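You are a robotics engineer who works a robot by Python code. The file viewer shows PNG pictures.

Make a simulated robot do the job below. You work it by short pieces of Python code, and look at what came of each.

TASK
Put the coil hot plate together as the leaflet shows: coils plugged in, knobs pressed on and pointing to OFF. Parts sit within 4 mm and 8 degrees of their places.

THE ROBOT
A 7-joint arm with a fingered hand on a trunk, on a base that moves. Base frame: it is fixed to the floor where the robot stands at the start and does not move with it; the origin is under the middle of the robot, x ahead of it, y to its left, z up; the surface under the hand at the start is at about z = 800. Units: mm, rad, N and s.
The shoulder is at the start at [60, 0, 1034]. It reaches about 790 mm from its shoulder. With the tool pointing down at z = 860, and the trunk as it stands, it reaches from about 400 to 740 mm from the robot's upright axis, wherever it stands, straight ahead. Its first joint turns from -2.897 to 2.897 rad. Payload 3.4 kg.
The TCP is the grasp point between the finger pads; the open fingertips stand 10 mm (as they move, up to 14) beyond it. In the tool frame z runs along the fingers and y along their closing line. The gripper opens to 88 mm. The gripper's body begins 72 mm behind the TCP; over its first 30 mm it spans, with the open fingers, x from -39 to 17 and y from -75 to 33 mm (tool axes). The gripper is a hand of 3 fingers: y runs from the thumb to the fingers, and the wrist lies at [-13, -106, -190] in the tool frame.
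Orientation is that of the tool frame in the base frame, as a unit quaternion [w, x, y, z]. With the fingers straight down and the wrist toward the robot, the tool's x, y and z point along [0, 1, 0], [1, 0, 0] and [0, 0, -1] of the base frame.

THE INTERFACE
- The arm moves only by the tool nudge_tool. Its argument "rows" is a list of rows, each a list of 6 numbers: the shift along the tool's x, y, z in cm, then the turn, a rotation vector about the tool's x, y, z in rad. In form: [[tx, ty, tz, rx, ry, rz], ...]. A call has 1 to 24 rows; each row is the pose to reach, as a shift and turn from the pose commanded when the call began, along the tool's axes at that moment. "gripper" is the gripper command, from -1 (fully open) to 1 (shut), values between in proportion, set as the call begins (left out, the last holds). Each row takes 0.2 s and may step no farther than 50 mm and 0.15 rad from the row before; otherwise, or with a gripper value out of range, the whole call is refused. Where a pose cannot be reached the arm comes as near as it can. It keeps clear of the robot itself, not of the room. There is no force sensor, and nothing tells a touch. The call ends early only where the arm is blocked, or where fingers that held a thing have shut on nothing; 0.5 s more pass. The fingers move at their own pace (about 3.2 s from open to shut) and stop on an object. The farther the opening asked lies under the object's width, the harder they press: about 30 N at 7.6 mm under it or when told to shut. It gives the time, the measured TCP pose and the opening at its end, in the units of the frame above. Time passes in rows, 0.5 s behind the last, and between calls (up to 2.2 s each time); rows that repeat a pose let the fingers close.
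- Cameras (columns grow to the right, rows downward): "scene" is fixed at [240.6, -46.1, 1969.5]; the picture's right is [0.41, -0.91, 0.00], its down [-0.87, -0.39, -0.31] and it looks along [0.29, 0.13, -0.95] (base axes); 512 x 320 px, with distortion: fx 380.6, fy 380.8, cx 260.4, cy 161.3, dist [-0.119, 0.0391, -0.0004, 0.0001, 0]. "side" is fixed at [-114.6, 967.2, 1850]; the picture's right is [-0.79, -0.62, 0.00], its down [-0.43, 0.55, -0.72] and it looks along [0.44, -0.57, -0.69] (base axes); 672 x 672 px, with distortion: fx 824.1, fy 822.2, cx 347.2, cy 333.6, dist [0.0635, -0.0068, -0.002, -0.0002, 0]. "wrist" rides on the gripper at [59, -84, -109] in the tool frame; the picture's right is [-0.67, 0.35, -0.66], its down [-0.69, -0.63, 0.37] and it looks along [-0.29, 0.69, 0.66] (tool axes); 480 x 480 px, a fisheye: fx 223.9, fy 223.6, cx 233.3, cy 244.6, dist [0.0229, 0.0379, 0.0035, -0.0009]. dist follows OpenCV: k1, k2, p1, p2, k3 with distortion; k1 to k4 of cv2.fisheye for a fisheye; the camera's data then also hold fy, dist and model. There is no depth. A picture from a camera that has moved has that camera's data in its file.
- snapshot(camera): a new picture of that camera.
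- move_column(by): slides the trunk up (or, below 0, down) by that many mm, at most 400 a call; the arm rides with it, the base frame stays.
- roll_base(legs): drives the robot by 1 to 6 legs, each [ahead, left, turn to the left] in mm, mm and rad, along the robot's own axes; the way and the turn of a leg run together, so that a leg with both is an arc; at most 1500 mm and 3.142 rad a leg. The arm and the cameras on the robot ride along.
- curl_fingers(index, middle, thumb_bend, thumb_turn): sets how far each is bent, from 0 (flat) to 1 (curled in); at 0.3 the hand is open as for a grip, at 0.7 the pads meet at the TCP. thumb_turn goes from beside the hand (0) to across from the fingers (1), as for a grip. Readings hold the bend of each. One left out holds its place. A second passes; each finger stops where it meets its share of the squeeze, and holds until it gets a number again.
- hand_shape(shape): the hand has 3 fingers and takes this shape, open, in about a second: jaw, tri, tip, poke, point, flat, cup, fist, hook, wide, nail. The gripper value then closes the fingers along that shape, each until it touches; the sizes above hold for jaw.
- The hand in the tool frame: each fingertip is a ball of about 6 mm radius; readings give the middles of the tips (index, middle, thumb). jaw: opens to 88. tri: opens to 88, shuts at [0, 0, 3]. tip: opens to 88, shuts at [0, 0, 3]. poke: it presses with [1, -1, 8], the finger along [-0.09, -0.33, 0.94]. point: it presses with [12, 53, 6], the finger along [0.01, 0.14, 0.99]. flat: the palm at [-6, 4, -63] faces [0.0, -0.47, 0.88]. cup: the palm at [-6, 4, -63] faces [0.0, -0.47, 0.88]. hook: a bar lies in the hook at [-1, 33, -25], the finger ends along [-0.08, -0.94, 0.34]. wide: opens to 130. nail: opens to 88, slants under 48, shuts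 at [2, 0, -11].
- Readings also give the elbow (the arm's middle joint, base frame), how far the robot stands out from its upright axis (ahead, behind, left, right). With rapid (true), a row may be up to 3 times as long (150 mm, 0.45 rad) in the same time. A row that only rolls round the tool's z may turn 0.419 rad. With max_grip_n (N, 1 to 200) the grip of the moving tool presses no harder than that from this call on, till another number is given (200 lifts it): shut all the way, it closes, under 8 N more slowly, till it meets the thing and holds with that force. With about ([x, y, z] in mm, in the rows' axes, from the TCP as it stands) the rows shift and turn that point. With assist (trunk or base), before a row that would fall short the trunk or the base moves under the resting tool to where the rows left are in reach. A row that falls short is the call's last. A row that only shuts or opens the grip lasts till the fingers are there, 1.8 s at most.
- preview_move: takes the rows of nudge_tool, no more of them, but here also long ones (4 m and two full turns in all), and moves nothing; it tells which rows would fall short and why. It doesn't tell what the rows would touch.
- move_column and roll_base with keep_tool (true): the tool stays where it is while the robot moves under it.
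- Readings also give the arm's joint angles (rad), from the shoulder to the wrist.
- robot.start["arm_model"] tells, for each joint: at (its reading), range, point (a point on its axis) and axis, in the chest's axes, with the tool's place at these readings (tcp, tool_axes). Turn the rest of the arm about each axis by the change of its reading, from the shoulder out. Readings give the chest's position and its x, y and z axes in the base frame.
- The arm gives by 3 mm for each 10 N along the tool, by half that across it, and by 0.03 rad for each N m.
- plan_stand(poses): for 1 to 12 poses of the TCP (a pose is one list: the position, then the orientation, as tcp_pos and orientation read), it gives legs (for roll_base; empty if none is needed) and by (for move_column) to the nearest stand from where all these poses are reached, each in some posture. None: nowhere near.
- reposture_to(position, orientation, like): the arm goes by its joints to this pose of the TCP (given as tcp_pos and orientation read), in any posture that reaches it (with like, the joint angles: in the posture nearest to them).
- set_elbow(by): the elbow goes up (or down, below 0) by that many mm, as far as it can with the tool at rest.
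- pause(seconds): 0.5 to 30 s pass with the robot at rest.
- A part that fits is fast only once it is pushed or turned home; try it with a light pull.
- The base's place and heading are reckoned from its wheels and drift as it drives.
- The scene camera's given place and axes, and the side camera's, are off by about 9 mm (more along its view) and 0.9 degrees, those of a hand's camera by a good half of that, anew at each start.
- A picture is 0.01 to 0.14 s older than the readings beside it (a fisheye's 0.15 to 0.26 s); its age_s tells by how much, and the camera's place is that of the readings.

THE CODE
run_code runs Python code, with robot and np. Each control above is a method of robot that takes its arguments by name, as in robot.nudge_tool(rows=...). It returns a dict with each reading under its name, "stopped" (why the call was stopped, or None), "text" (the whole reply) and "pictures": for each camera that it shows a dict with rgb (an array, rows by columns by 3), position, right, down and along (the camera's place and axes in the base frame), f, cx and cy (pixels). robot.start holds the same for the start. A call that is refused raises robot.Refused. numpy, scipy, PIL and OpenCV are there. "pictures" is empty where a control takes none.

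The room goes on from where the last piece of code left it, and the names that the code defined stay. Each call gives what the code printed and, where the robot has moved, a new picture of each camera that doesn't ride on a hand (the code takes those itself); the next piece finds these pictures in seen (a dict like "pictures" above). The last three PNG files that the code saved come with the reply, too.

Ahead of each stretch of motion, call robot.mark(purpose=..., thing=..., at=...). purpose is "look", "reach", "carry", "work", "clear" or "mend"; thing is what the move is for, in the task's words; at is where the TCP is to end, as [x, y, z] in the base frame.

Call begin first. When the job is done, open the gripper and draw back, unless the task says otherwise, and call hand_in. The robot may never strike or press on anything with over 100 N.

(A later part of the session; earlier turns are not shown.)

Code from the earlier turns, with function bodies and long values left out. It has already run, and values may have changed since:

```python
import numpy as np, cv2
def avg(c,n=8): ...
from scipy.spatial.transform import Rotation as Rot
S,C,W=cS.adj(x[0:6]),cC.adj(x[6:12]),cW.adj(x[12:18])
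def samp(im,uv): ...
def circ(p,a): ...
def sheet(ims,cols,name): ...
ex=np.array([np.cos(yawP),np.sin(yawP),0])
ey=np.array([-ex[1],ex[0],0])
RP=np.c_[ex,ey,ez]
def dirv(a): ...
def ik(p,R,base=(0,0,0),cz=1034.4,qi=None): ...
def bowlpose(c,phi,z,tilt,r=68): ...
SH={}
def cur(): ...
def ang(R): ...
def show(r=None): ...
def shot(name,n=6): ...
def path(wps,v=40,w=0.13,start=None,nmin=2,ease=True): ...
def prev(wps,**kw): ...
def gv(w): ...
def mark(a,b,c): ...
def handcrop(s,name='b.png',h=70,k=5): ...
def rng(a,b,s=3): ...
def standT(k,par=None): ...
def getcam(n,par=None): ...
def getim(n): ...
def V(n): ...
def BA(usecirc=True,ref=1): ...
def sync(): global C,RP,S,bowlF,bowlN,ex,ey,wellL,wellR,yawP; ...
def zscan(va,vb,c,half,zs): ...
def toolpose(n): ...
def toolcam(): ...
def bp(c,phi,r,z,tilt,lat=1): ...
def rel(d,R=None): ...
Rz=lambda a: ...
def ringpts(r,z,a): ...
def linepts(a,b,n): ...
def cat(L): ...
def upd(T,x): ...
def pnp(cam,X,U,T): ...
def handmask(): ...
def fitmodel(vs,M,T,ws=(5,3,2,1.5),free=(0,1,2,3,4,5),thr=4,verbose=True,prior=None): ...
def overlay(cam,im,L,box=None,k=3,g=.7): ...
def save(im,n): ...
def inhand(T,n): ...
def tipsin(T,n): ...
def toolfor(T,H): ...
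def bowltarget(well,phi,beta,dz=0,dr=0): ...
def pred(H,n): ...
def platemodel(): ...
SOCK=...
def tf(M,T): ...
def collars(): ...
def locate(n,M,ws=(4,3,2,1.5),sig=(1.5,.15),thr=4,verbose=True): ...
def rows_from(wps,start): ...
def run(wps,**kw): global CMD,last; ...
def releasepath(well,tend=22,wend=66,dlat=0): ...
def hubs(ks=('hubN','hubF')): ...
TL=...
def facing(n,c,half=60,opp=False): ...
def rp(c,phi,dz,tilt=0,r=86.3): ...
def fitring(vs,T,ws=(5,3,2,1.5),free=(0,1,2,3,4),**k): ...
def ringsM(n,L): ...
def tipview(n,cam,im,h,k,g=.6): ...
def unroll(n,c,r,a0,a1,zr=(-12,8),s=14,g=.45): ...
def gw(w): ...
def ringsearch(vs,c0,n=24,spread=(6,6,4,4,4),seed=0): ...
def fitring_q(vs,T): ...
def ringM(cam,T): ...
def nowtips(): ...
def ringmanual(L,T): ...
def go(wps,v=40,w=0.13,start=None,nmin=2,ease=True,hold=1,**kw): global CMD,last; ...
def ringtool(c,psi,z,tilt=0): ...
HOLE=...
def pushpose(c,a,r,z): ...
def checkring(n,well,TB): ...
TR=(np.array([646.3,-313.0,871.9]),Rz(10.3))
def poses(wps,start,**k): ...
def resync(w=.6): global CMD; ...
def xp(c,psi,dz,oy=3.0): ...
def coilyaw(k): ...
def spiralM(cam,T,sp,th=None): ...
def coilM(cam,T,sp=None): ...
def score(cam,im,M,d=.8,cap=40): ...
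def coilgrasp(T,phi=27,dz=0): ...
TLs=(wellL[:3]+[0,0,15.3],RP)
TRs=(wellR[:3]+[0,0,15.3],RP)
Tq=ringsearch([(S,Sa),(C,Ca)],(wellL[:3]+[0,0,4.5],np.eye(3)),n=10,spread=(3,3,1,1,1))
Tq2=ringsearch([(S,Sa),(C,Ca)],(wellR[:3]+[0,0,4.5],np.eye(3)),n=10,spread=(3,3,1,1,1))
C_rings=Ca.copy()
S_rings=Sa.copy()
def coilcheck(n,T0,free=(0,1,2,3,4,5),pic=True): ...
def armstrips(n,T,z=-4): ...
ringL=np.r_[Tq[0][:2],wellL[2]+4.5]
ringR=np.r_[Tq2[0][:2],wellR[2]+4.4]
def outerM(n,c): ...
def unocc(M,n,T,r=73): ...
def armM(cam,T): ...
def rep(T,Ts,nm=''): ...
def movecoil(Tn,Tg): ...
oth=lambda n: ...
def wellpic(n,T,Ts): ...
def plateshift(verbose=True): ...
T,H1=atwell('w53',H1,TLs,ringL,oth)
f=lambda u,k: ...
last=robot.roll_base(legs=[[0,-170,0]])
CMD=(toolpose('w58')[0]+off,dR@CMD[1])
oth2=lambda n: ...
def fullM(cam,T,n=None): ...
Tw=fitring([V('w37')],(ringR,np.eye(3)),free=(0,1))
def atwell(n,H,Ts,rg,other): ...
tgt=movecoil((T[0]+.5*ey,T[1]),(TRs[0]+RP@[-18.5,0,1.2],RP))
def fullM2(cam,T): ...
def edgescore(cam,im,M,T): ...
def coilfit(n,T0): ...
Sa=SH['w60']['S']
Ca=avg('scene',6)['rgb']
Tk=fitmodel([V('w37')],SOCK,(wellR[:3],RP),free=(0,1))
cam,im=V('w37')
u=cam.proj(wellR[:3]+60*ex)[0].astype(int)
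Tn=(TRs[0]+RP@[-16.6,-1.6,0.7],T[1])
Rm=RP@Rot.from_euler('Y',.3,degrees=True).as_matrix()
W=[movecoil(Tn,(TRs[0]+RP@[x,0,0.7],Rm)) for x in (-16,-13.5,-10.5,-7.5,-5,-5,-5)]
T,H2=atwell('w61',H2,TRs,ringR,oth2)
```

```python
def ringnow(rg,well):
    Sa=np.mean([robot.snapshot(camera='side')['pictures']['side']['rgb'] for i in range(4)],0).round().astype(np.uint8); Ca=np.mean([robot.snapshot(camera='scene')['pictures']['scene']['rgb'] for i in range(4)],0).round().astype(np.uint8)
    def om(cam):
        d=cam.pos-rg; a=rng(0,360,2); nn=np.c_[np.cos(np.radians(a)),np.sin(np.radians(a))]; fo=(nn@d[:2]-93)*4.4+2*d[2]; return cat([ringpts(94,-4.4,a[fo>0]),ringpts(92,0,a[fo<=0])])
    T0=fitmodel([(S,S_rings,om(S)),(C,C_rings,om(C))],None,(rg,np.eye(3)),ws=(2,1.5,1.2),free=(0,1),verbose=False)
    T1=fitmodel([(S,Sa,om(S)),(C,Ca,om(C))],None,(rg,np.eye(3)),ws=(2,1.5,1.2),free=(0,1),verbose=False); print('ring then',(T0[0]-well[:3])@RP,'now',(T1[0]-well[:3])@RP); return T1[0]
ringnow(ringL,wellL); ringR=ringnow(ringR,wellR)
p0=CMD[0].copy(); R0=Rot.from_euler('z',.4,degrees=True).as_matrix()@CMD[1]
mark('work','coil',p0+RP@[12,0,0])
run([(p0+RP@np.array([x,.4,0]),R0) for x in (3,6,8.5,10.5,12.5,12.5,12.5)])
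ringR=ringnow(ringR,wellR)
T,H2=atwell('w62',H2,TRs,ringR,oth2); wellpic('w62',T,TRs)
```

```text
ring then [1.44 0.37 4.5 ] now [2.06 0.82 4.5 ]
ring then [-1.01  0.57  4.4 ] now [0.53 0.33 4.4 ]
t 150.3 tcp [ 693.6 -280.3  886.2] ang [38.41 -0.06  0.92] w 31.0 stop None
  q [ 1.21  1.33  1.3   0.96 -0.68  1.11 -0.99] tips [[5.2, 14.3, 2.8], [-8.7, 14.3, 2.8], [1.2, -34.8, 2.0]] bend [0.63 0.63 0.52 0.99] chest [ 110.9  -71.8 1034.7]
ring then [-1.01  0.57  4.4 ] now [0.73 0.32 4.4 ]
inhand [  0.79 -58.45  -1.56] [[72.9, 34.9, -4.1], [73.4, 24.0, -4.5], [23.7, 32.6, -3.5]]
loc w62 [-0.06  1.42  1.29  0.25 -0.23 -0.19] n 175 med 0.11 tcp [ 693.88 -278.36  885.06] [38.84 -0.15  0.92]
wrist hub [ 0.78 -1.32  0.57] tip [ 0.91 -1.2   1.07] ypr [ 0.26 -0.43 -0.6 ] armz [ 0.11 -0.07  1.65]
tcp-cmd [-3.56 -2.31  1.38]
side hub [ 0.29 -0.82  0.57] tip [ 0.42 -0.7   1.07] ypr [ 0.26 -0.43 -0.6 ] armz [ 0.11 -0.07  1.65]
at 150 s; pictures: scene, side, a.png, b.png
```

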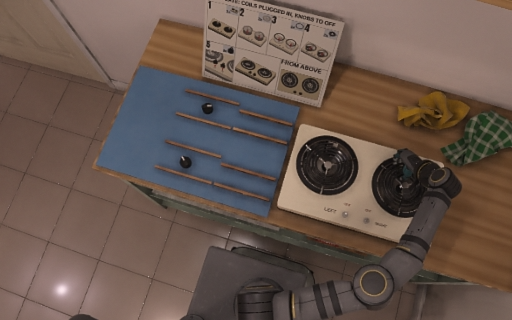

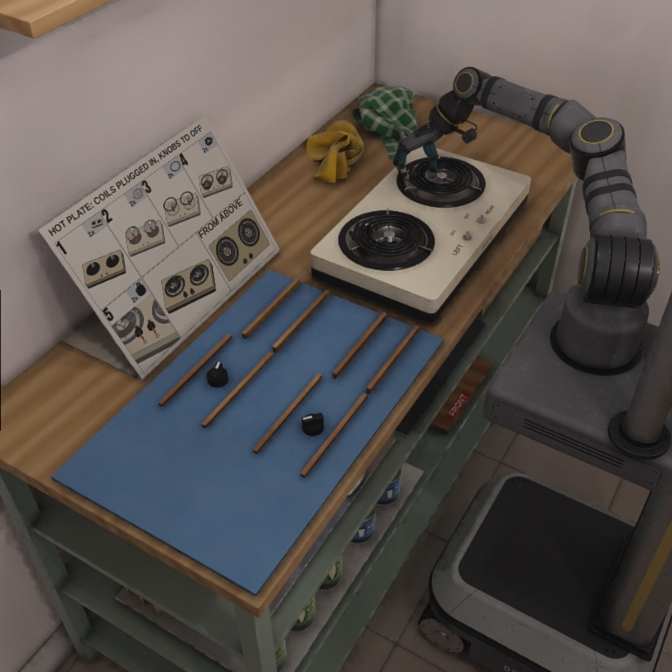

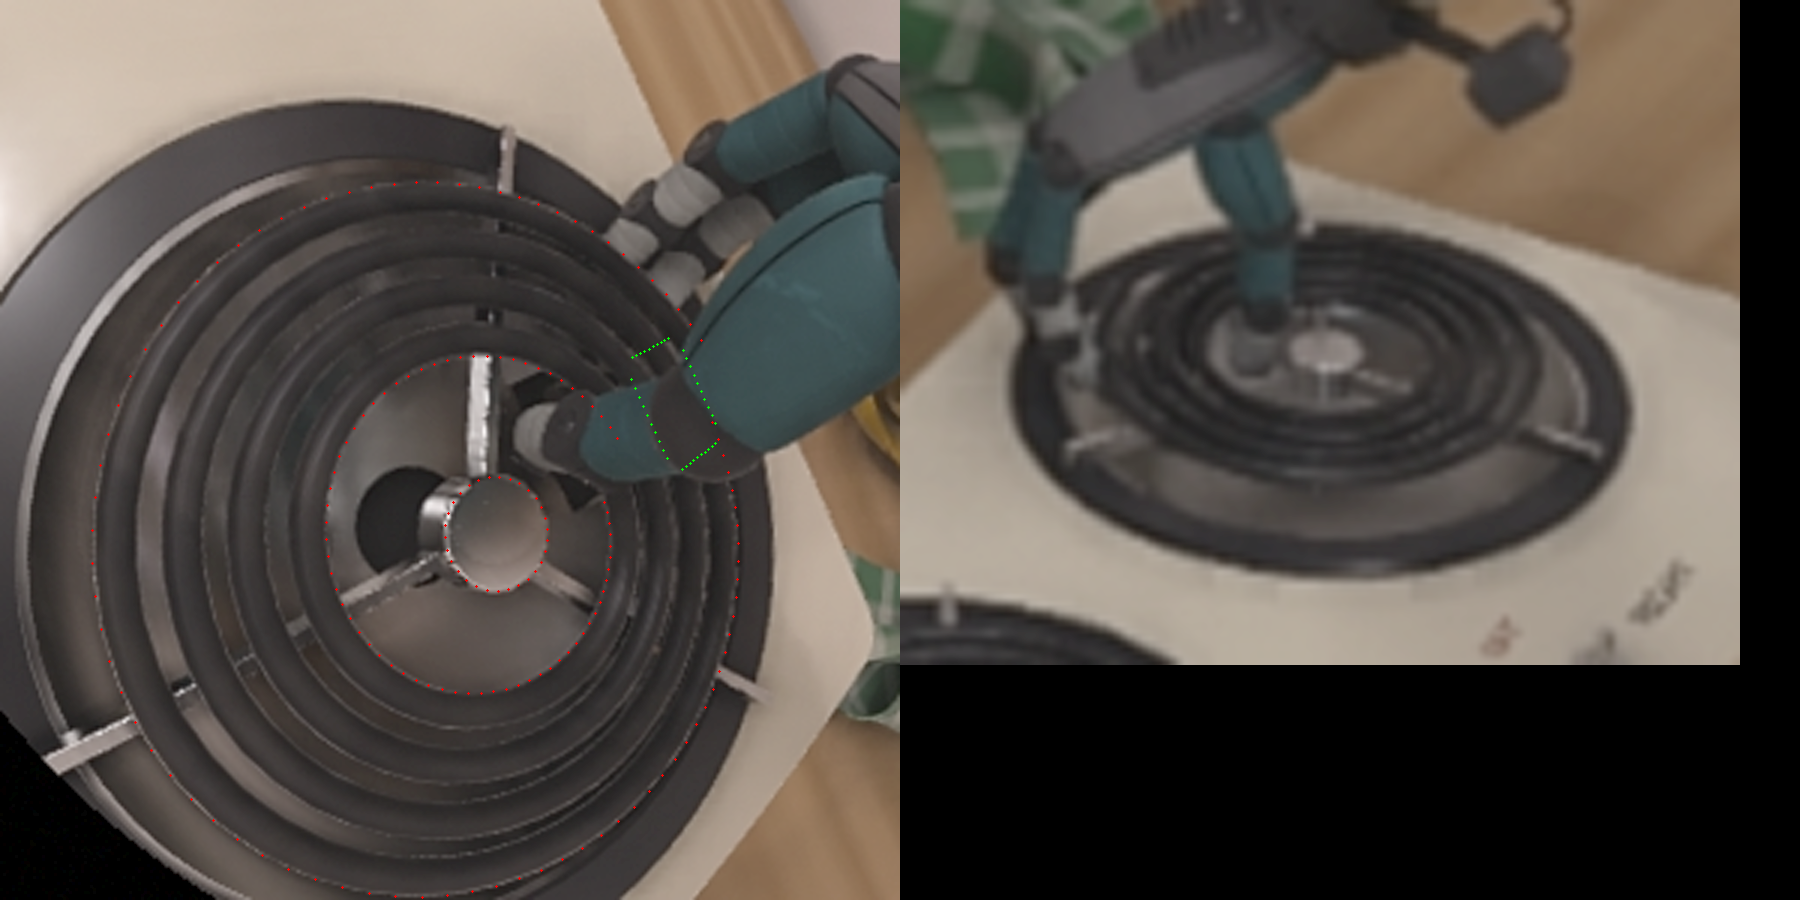

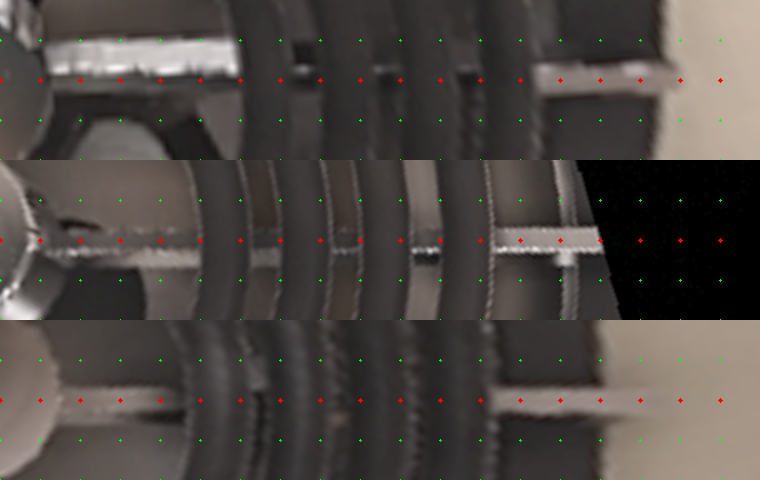

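```python
p0=CMD[0].copy(); R0=CMD[1]; pHomeR=p0.copy()
mark('work','coil',p0+RP@[-10,0,0])
run([(p0+RP@np.array([x,0,0]),R0) for x in (-4,-7.5,-10,-10,-10)])
T,H2=atwell('w63',H2,TRs,ringR,oth2); wellpic('w63',T,TRs)
def flowS(a,b,u,w=21):
    g=lambda k:cv2.cvtColor(SH[k]['S'],cv2.COLOR_RGB2GRAY); p0=np.array([[u]],np.float32); p1,st,e=cv2.calcOpticalFlowPyrLK(g(a),g(b),p0,None,winSize=(w,w),maxLevel=1); return (p1-p0)[0,0]
for k in ('w60','w61','w62','w63'): print(k,'trunk',flowS('w59',k,(490,390)),'wheel',flowS('w59',k,(440,630),31))
for k in ('w49','w50','w51','w52','w53','w54'): print(k,'trunk',flowS('w48',k,(442,468)),'wheel',flowS('w48',k,(400,650),31))
```

```text
t 151.3 tcp [ 688.7 -281.5  885. ] ang [38.56 -0.47  0.86] w 29.1 stop None
  q [ 1.25  1.32  1.3   1.02 -0.67  1.08 -0.99] tips [[2.3, 17.3, 3.3], [-9.4, 16.1, 3.0], [-1.4, -32.7, 2.4]] bend [0.59 0.59 0.55 1.  ] chest [ 113.2  -72.5 1033.6]
inhand [  0.92 -57.84  -2.84] [[74.8, 31.4, -9.2], [74.3, 22.4, -9.4], [25.0, 25.4, -6.4]]
loc w63 [ 0.87  0.23  0.36  0.2  -0.14 -0.22] n 181 med 0.11 tcp [ 689.18 -278.34  885.72] [38.86 -0.48  0.71]
wrist hub [-3.43 -0.31  2.18] tip [-2.51  1.46  6.32] ypr [ 1.52 -3.45 -0.24] armz [ 4.42 -2.94  5.05]
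tcp-cmd [ 1.78 -1.7   2.04]
side hub [-0.38  1.25  2.18] tip [0.54 3.02 6.32] ypr [ 1.52 -3.45 -0.24] armz [ 4.42 -2.94  5.05]
w60 trunk [0.05 0.02] wheel [-0.   -0.02]
w61 trunk [ 0.08 -0.04] wheel [ 0.03 -0.02]
w62 trunk [ 0.33 -0.13] wheel [ 0.06 -0.01]
w63 trunk [-0.1  -0.19] wheel [-0.09 -0.05]
w49 trunk [ 0.05 -0.04] wheel [0.01 0.  ]
w50 trunk [ 0.21 -0.2 ] wheel [0.02 0.05]
w51 trunk [ 0.3  -0.14] wheel [0.05 0.06]
w52 trunk [ 0.41 -0.13] wheel [ 0.06 -0.03]
w53 trunk [-0.2  -0.38] wheel [-0.07  0.02]
w54 trunk [-0.18 -0.08] wheel [-0.04  0.04]
at 151 s; pictures: scene, side, a.png, b.png
```

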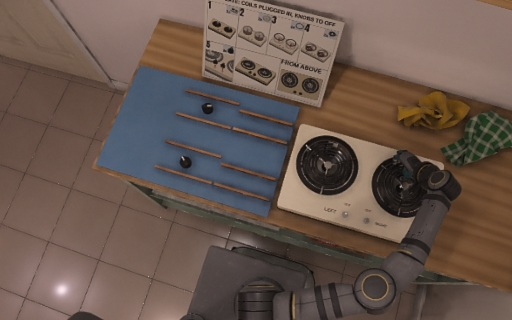

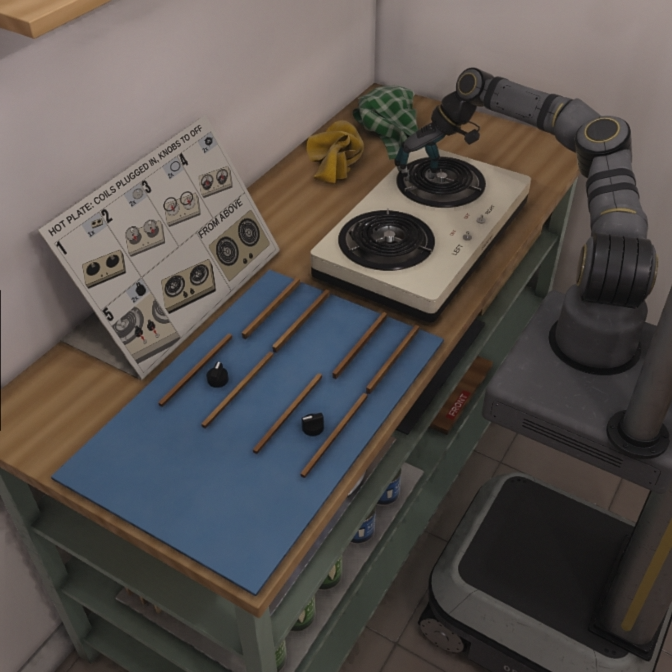

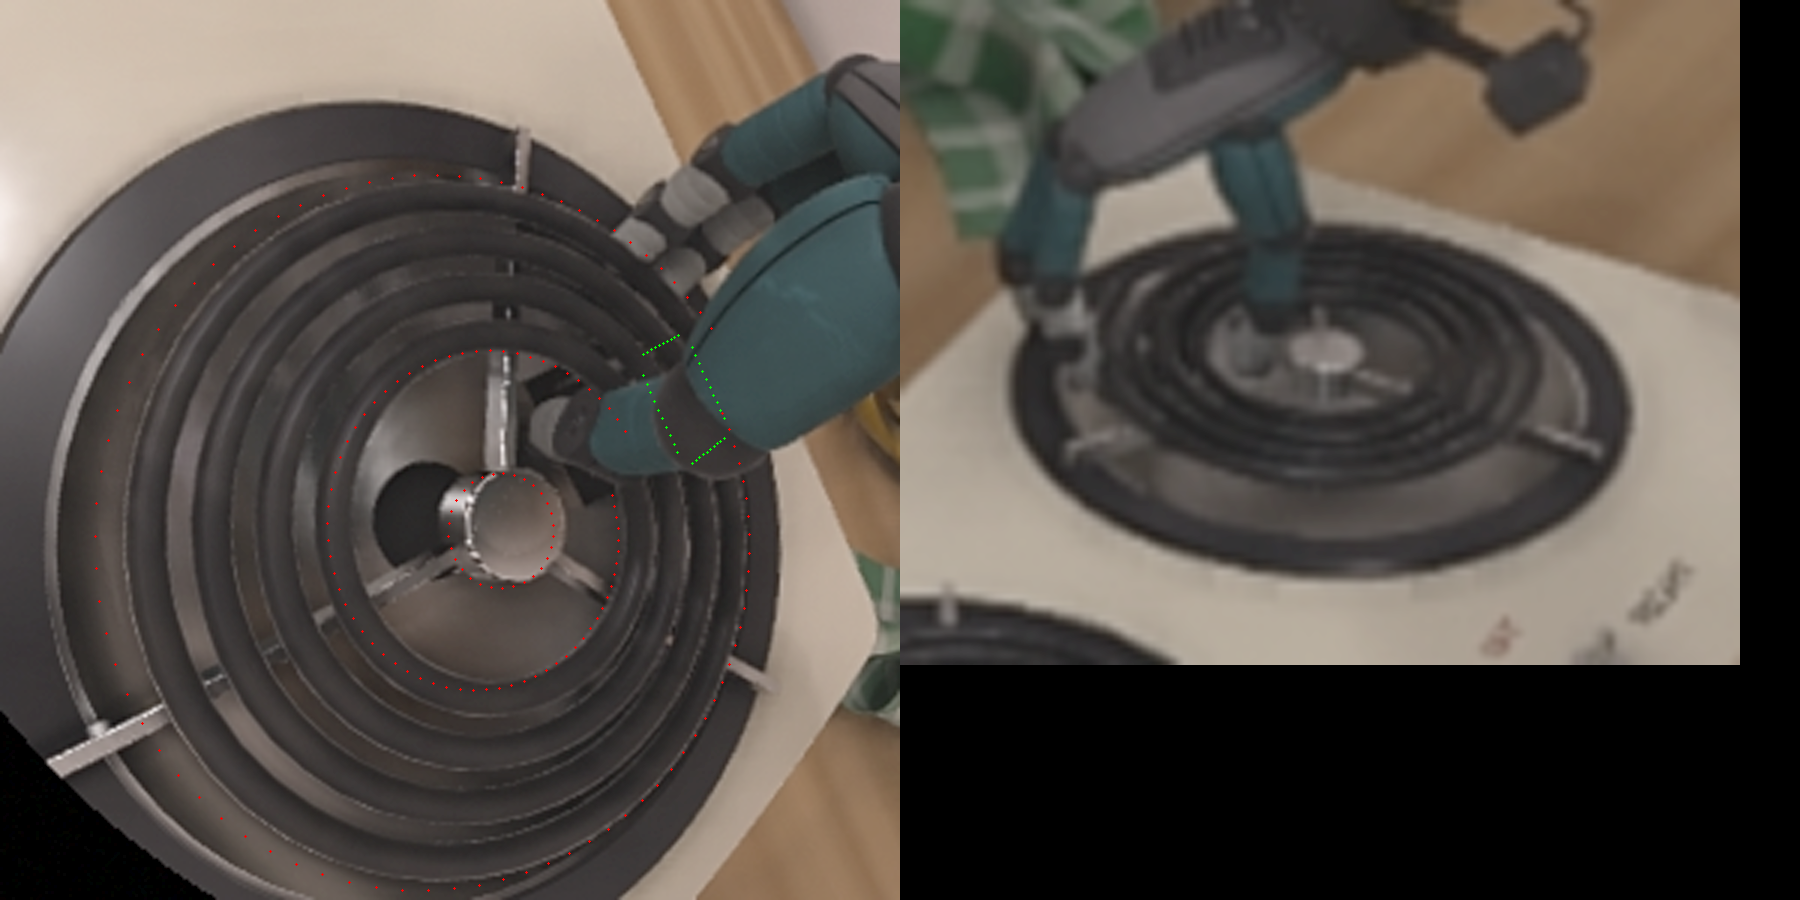

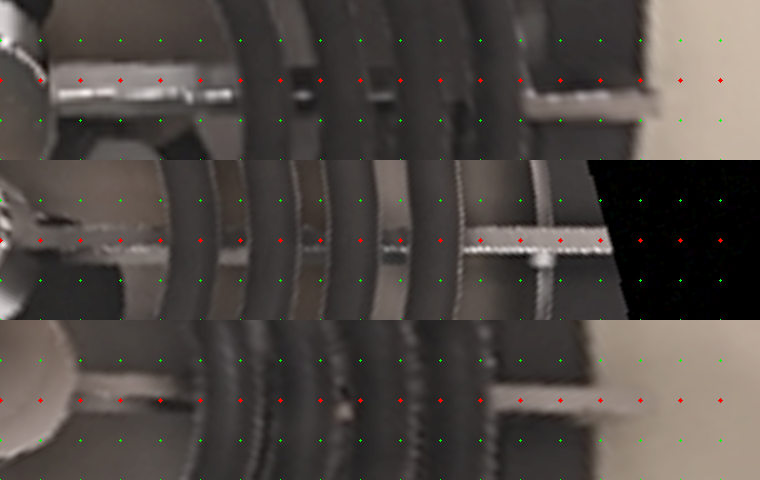

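```python
T=coilfit('w63',(TRs[0]+RP@[.5,-1,.6],RP)); rep(T,TRs); H2=inhand(T,'w63'); print(H2[0],tipsin(T,'w63').round(1).tolist())
for k in ('w61','w62','w63'):
    rep(fitmodel([(S,SH[k]['S'],coilM(S,TRs))],None,(TRs[0]+[0,0,.5]-(7*ex if k=='w61' else 0),RP),ws=(2,1.5),free=(0,1),verbose=False),TRs,k)
def diffim(a,b,Ts):
    u=S.proj(Ts[0])[0].astype(int); d=(SH[a]['S'].astype(float)-SH[b]['S'])[u[1]-40:u[1]+45,u[0]-60:u[0]+60]
    return cv2.resize((128+4*d).clip(0,255).astype(np.uint8),None,fx=6,fy=6,interpolation=cv2.INTER_CUBIC)
sheet([diffim('w62','w63',TRs),diffim('w51','w52',TLs),diffim('w52','w53',TLs),diffim('w54','w63',TLs)],2,'a.png')
rep(fitmodel([(S,SH['w63']['S'],coilM(S,TLs))],None,(TLs[0]+[0,0,.4]-2*ex,RP),ws=(2,1.5),free=(0,1),verbose=False),TLs,'left now')
```

```text
hub [ 0.77 -1.3   0.5 ] tip [ 0.82 -1.27  0.68] ypr [ 0.19 -0.15 -0.63] armz [-0.2   0.28  1.42]
[ -2.15 -54.8   -1.18] [[72.3, 35.0, -3.5], [71.3, 25.7, -3.5], [22.2, 33.6, -3.3]]
w61 hub [-7.31  0.52  0.5 ] tip [-7.31  0.52  0.5 ] ypr [0. 0. 0.] armz [0.5 0.5 0.5]
w62 hub [ 0.12 -0.55  0.5 ] tip [ 0.12 -0.55  0.5 ] ypr [0. 0. 0.] armz [0.5 0.5 0.5]
w63 hub [ 0.01 -0.41  0.5 ] tip [ 0.01 -0.41  0.5 ] ypr [0. 0. 0.] armz [0.5 0.5 0.5]
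left now hub [-3.28 -0.58  0.4 ] tip [-3.28 -0.58  0.4 ] ypr [0. 0. 0.] armz [0.4 0.4 0.4]
at 151 s; pictures: a.png
```

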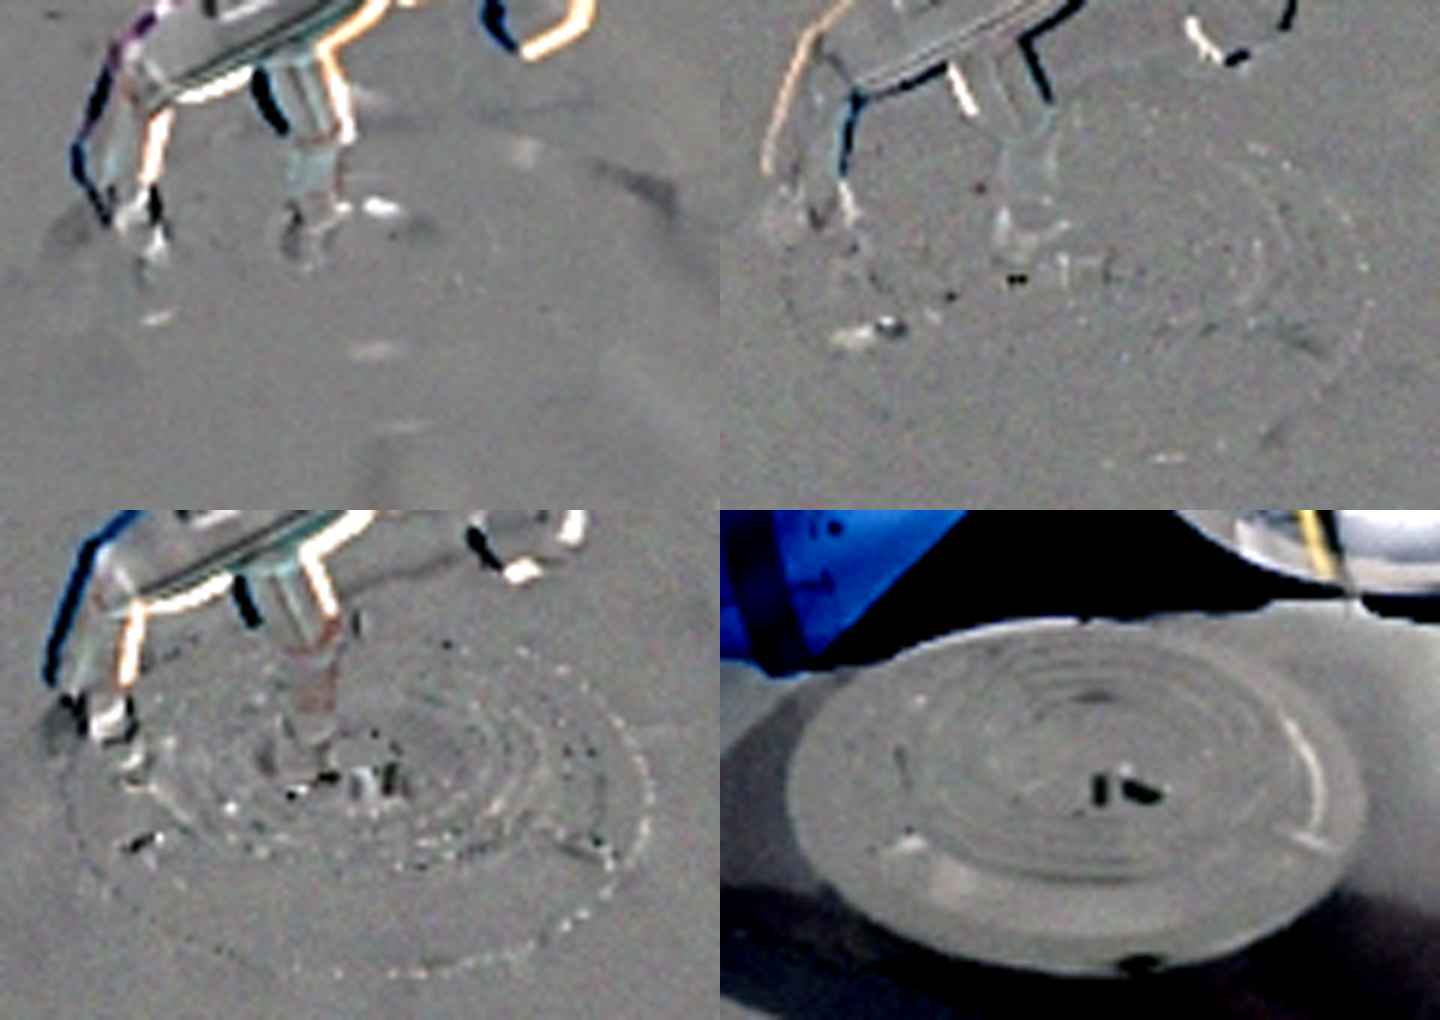

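```python
CMD=(CMD[0]+RP@[-.5,-1.6,1.2],CMD[1])
p0=CMD[0].copy(); R0=CMD[1]
mark('clear','coil',p0+RP@[3,0,16])
run([(p0+RP@np.array([3,0,z]),R0) for z in [0,.3,.8,2,7,16]],gripper=gw(53))
assert last['grip_width']>47 and not last['stopped']
TL1=(TLs[0]+RP@[-3.1,-.6,.4],RP)
G=coilgrasp(TL1,dz=-.8); G=(G[0]+1.0*dirv(34),G[1]@Rot.from_euler('X',-1.2,degrees=True).as_matrix())
mark('mend','coil',G[0])
go([(p0+[0,30,30],R0),(G[0]+[3,-30,28],G[1]),(G[0]+[0,0,20],G[1])],v=32,hold=3)
s=shot('w64',4); T=coilfit('w64',TL1); rep(T,TLs); print(tipsin(T,'w64')); wellpic('w64',T,TLs)
print('tcp-cmd',(toolpose('w64')[0]-CMD[0])@RP)
```

```text
t 153.1 tcp [ 688.8 -280.3  902. ] ang [38.66 -0.22  0.87] w 53.9 stop None
  q [ 1.24  1.29  1.31  1.   -0.66  1.11 -0.98] tips [[5.1, 32.5, 2.9], [-8.6, 32.4, 3.2], [-0.8, -34.0, 2.8]] bend [0.46 0.46 0.45 0.99] chest [ 112.8  -71.7 1032.2]
t 155.4 tcp [658.6 -54.3 905. ] ang [38.41 -0.98  0.09] w 53.4 stop None
  q [ 1.23  0.95  1.3   1.77 -0.75  0.59 -0.34] tips [[5.1, 32.5, 2.9], [-8.6, 32.4, 3.2], [0.5, -35.0, 2.1]] bend [0.46 0.46 0.46 0.99] chest [ 112.7  -71.4 1032.6]
 hub [-4.41 -1.46  1.36] tip [-4.27 -0.61  1.95] ypr [ 0.74 -0.49 -0.07] armz [1.64 0.64 1.81]
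[[85.61 32.5  15.6 ]
 [86.12 23.35 15.21]
 [18.12 25.49 15.66]]
tcp-cmd [-2.28 -0.46 -0.59]
at 155 s; pictures: scene, side, a.png, b.png
```

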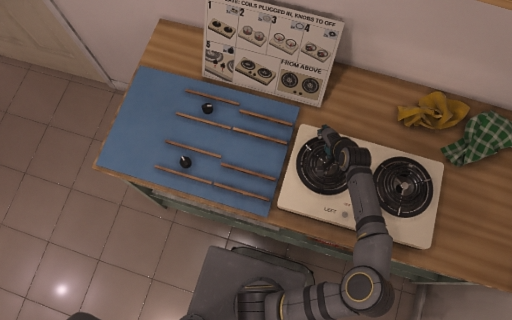

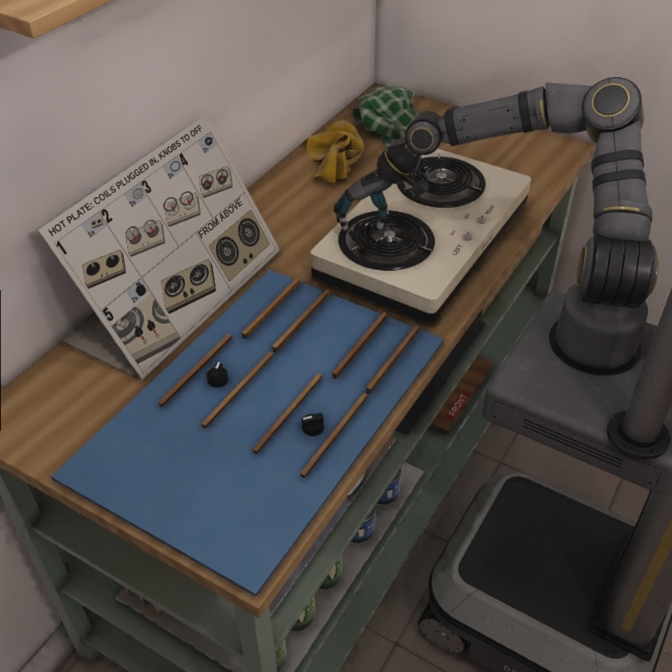

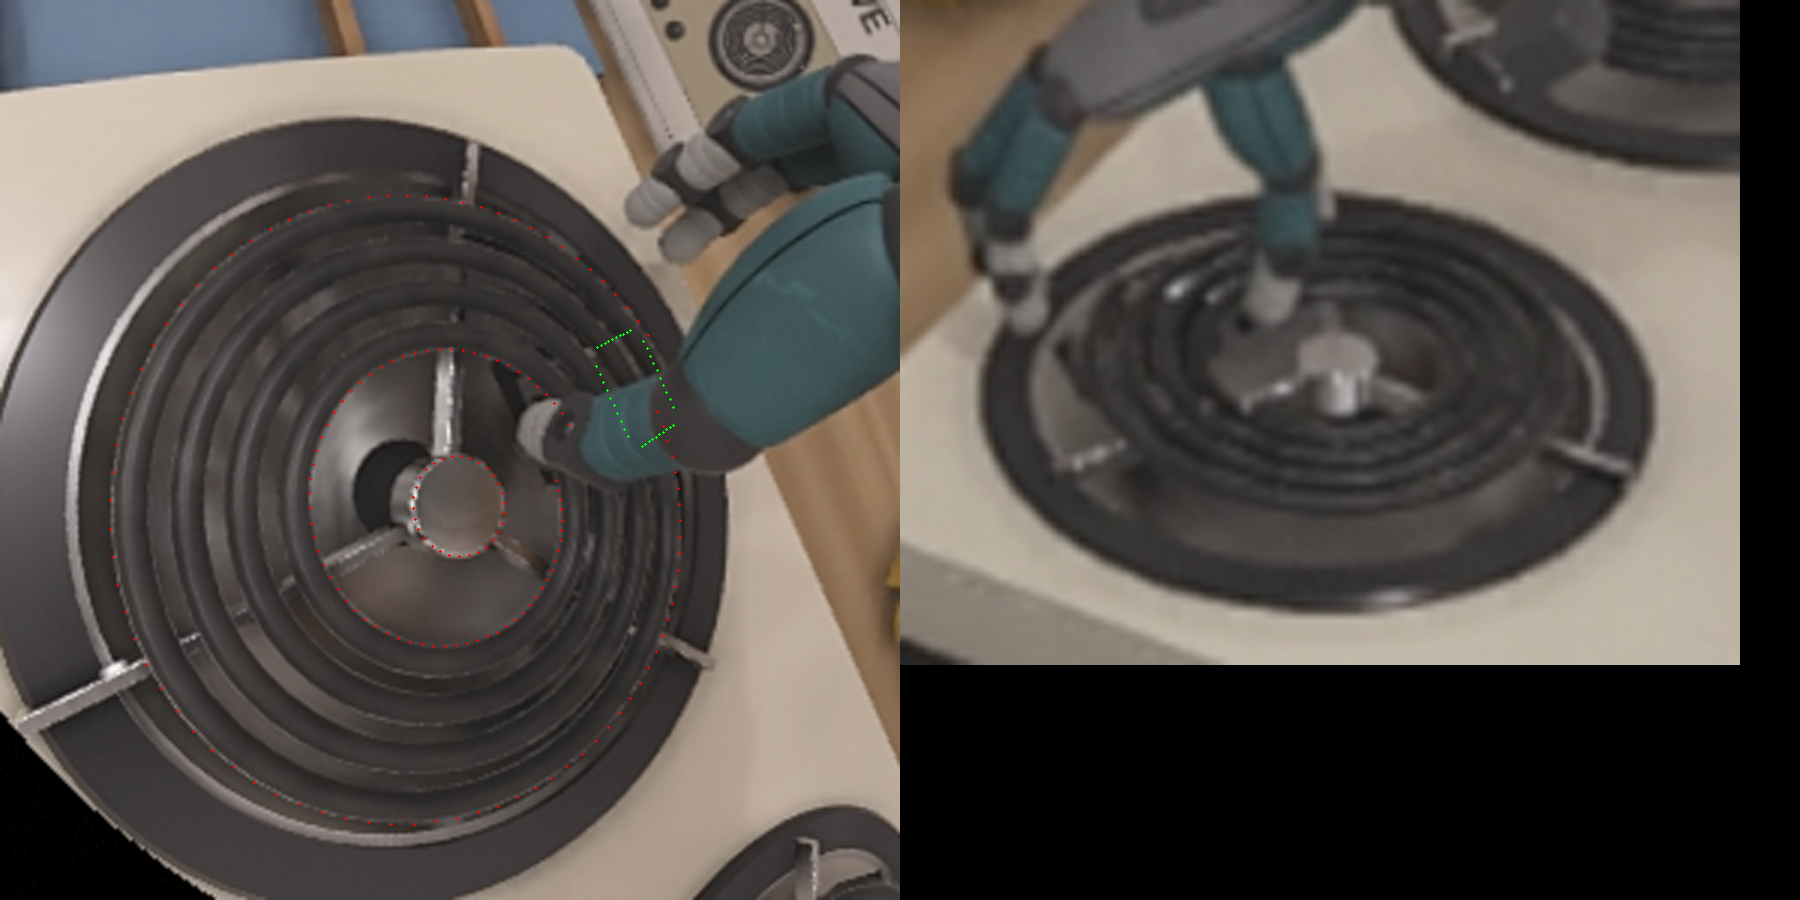

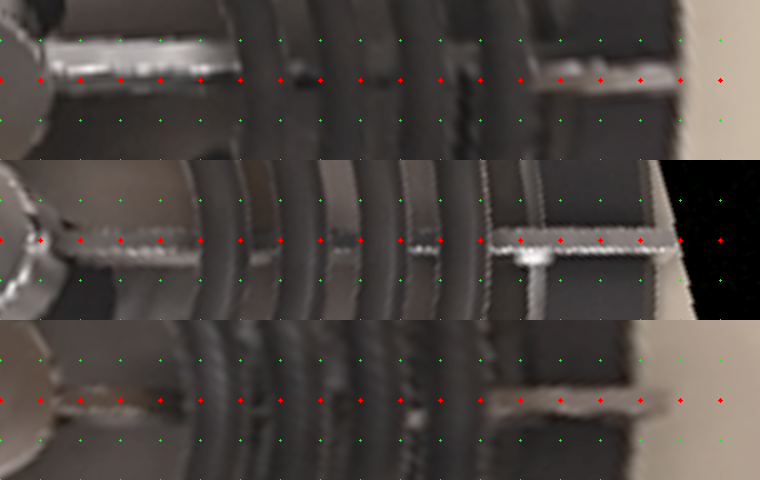

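```python
Ca=avg('scene',6)['rgb']; Sa=avg('side',6)['rgb']
rep(fitmodel([(S,Sa,coilM(S,TL1))],None,TL1,ws=(2,1.5),free=(0,1),verbose=False),TLs,'left')
rep(fitmodel([(S,Sa,coilM(S,TRs)),(C,Ca,coilM(C,TRs))],None,TRs,ws=(2,1.5),free=(0,1,2),verbose=False),TRs,'right')
ringL=ringnow(ringL,wellL)-.4*ex
Tw=fitring([V('w64')],(ringL+T[0]-TL1[0],np.eye(3))); print('ring rel coil',(Tw[0]-T[0])@T[1],Rot.from_matrix(T[1].T@Tw[1]@RP).as_euler('ZYX',degrees=True))
T62=coilfit('w62',(TRs[0]+RP@[.5,-1,.6],RP)); Tw=fitring([V('w62')],(ringR,np.eye(3))); print('right ring rel coil',(Tw[0]-T62[0])@T62[1],Rot.from_matrix(T62[1].T@Tw[1]@RP).as_euler('ZYX',degrees=True))
d=2.7*dirv(34)+[0,0,-17.3]; tgt=rel(d); mark('mend','coil',tgt[0])
go([rel(d*[1,1,.45]),tgt],v=8,hold=1)
s=shot('w65',4); T=coilfit('w65',T); rep(T,TLs); print(tipsin(T,'w65')); wellpic('w65',T,TLs)
```

```text
0.663726232946723
0.6636008598694789
left hub [-3.12 -0.29  0.4 ] tip [-3.12 -0.29  0.4 ] ypr [0. 0. 0.] armz [0.4 0.4 0.4]
right hub [ 0.72 -1.14 -0.06] tip [ 0.72 -1.14 -0.06] ypr [0. 0. 0.] armz [-0.06 -0.06 -0.06]
ring then [1.44 0.37 4.5 ] now [1.95 0.88 4.5 ]
fit [620.01 -80.06 876.  ] ypr [-0.02  2.   -0.95] n [147] med 0.23
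ring rel coil [  7.04   2.67 -11.38] [-0.74  2.59 -0.63]
fit [ 649.68 -312.21  874.88] ypr [-0.01  1.22 -0.55] n [118] med 0.26
right ring rel coil [  2.01   2.06 -11.62] [-0.24  1.66  0.19]
t 156.6 tcp [659.7 -52.4 888.8] ang [38.41 -0.93  0.19] w 53.4 stop None
  q [ 1.2   0.97  1.25  1.77 -0.77  0.55 -0.34] tips [[5.1, 32.5, 2.9], [-8.6, 32.4, 3.2], [0.5, -35.0, 2.1]] bend [0.46 0.46 0.46 0.99] chest [ 112.7  -71.4 1032.6]
 hub [-1.9  -0.67  1.3 ] tip [-1.8  -0.61  1.68] ypr [ 0.11 -0.33 -0.24] armz [1.23 0.81 1.84]
[[87.58 34.06 -0.91]
 [87.86 25.1  -1.32]
 [19.97 30.66 -1.19]]
at 157 s; pictures: scene, side, a.png, b.png
```

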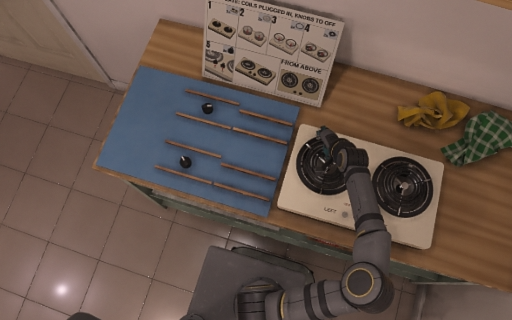

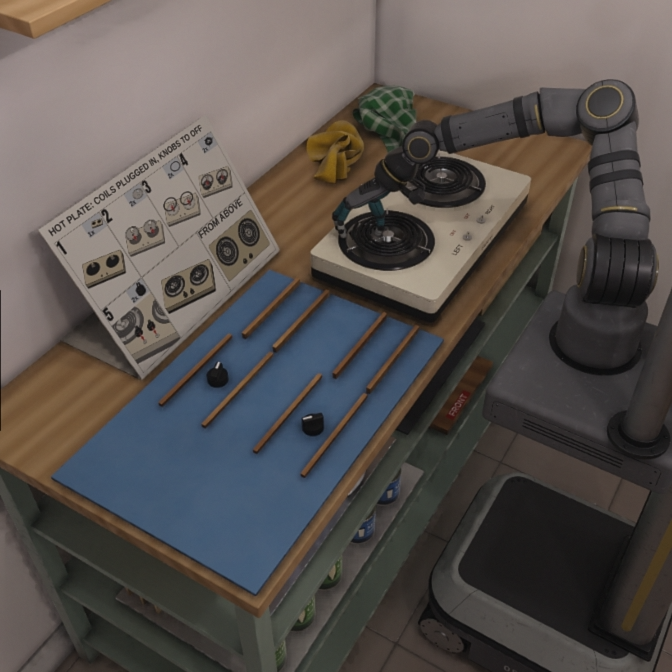

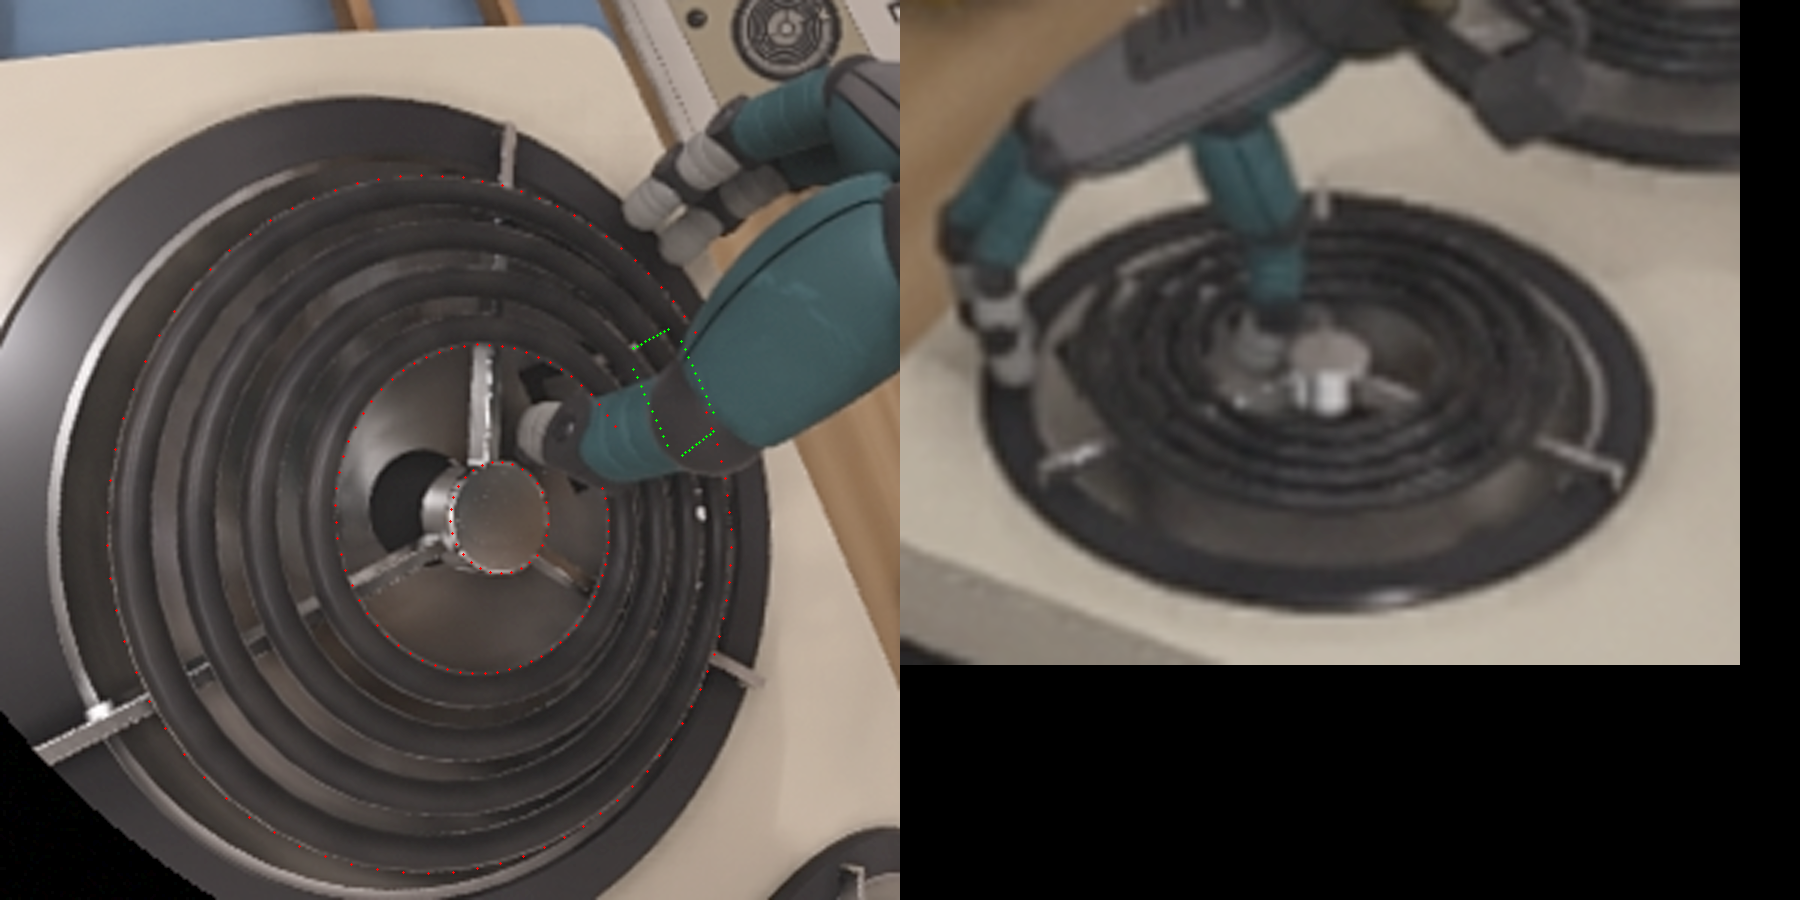

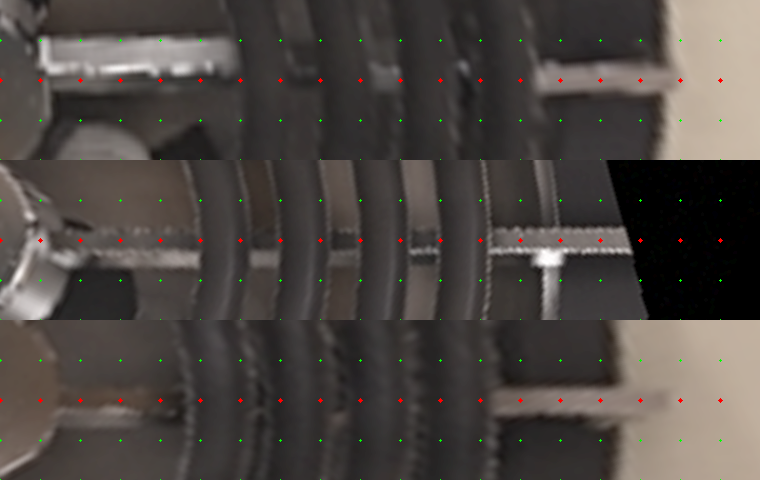

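```python
vs=[(S,S_rings),(C,C_rings)]
for nm,w,TB in (('L',wellL,TL),('R',wellR,TR)):
    Tk=fitmodel(vs,SOCK,(w[:3],RP),ws=(2,1.5,1.2),free=(0,1,2),verbose=False); print(nm,'sock',(Tk[0]-w[:3])@RP)
    Tb=fitmodel(vs,HOLE,TB,ws=(2,1.5,1.2),free=(0,1,2),verbose=False); print(nm,'hole',(Tb[0]-w[:3])@RP)
def unwrap(n,c,z,r0,r1,a0,a1,s=8):
    cam,im=V(n); a=np.radians(np.arange(a0,a1,.15)); r=np.arange(r1,r0,-1/s)
    X=c[None,None]*[1,1,0]+np.stack([r[:,None]*np.cos(a),r[:,None]*np.sin(a),z+0*r[:,None]*a],-1)
    uv=cam.proj(X.reshape(-1,3)).reshape(len(r),len(a),2).astype(np.float32); o=cv2.remap(im,uv[...,0],uv[...,1],cv2.INTER_CUBIC); o=(255*(o/255.)**.55).astype(np.uint8)
    for rr in range(r0,r1,5): o[min(int((r1-rr)*s),len(r)-1),::12]=(255,0,0)
    return o
save(np.vstack([unwrap('w43',Tq[0],875,70,100,0,270),unwrap('w37',Tq2[0],875,70,100,0,270),unwrap('w52',Tq[0],875,70,100,30,300),unwrap('w62',ringR,875,70,100,30,300)]),'a.png')
cam,im=V('w44'); a=overlay(cam,im,[],(310,380,400,480),8,.6); cam,im=V('w45'); b=overlay(cam,im,[],(310,380,420,480),8,.6); sheet([a,b],2,'b.png')
```

```text
L sock [ 0.47  0.43 -1.02]
L hole [1.13 1.53 0.87]
R sock [ 0.68 -1.04 -1.36]
R hole [-0.52 -0.42  0.98]
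at 157 s; pictures: a.png, b.png
```

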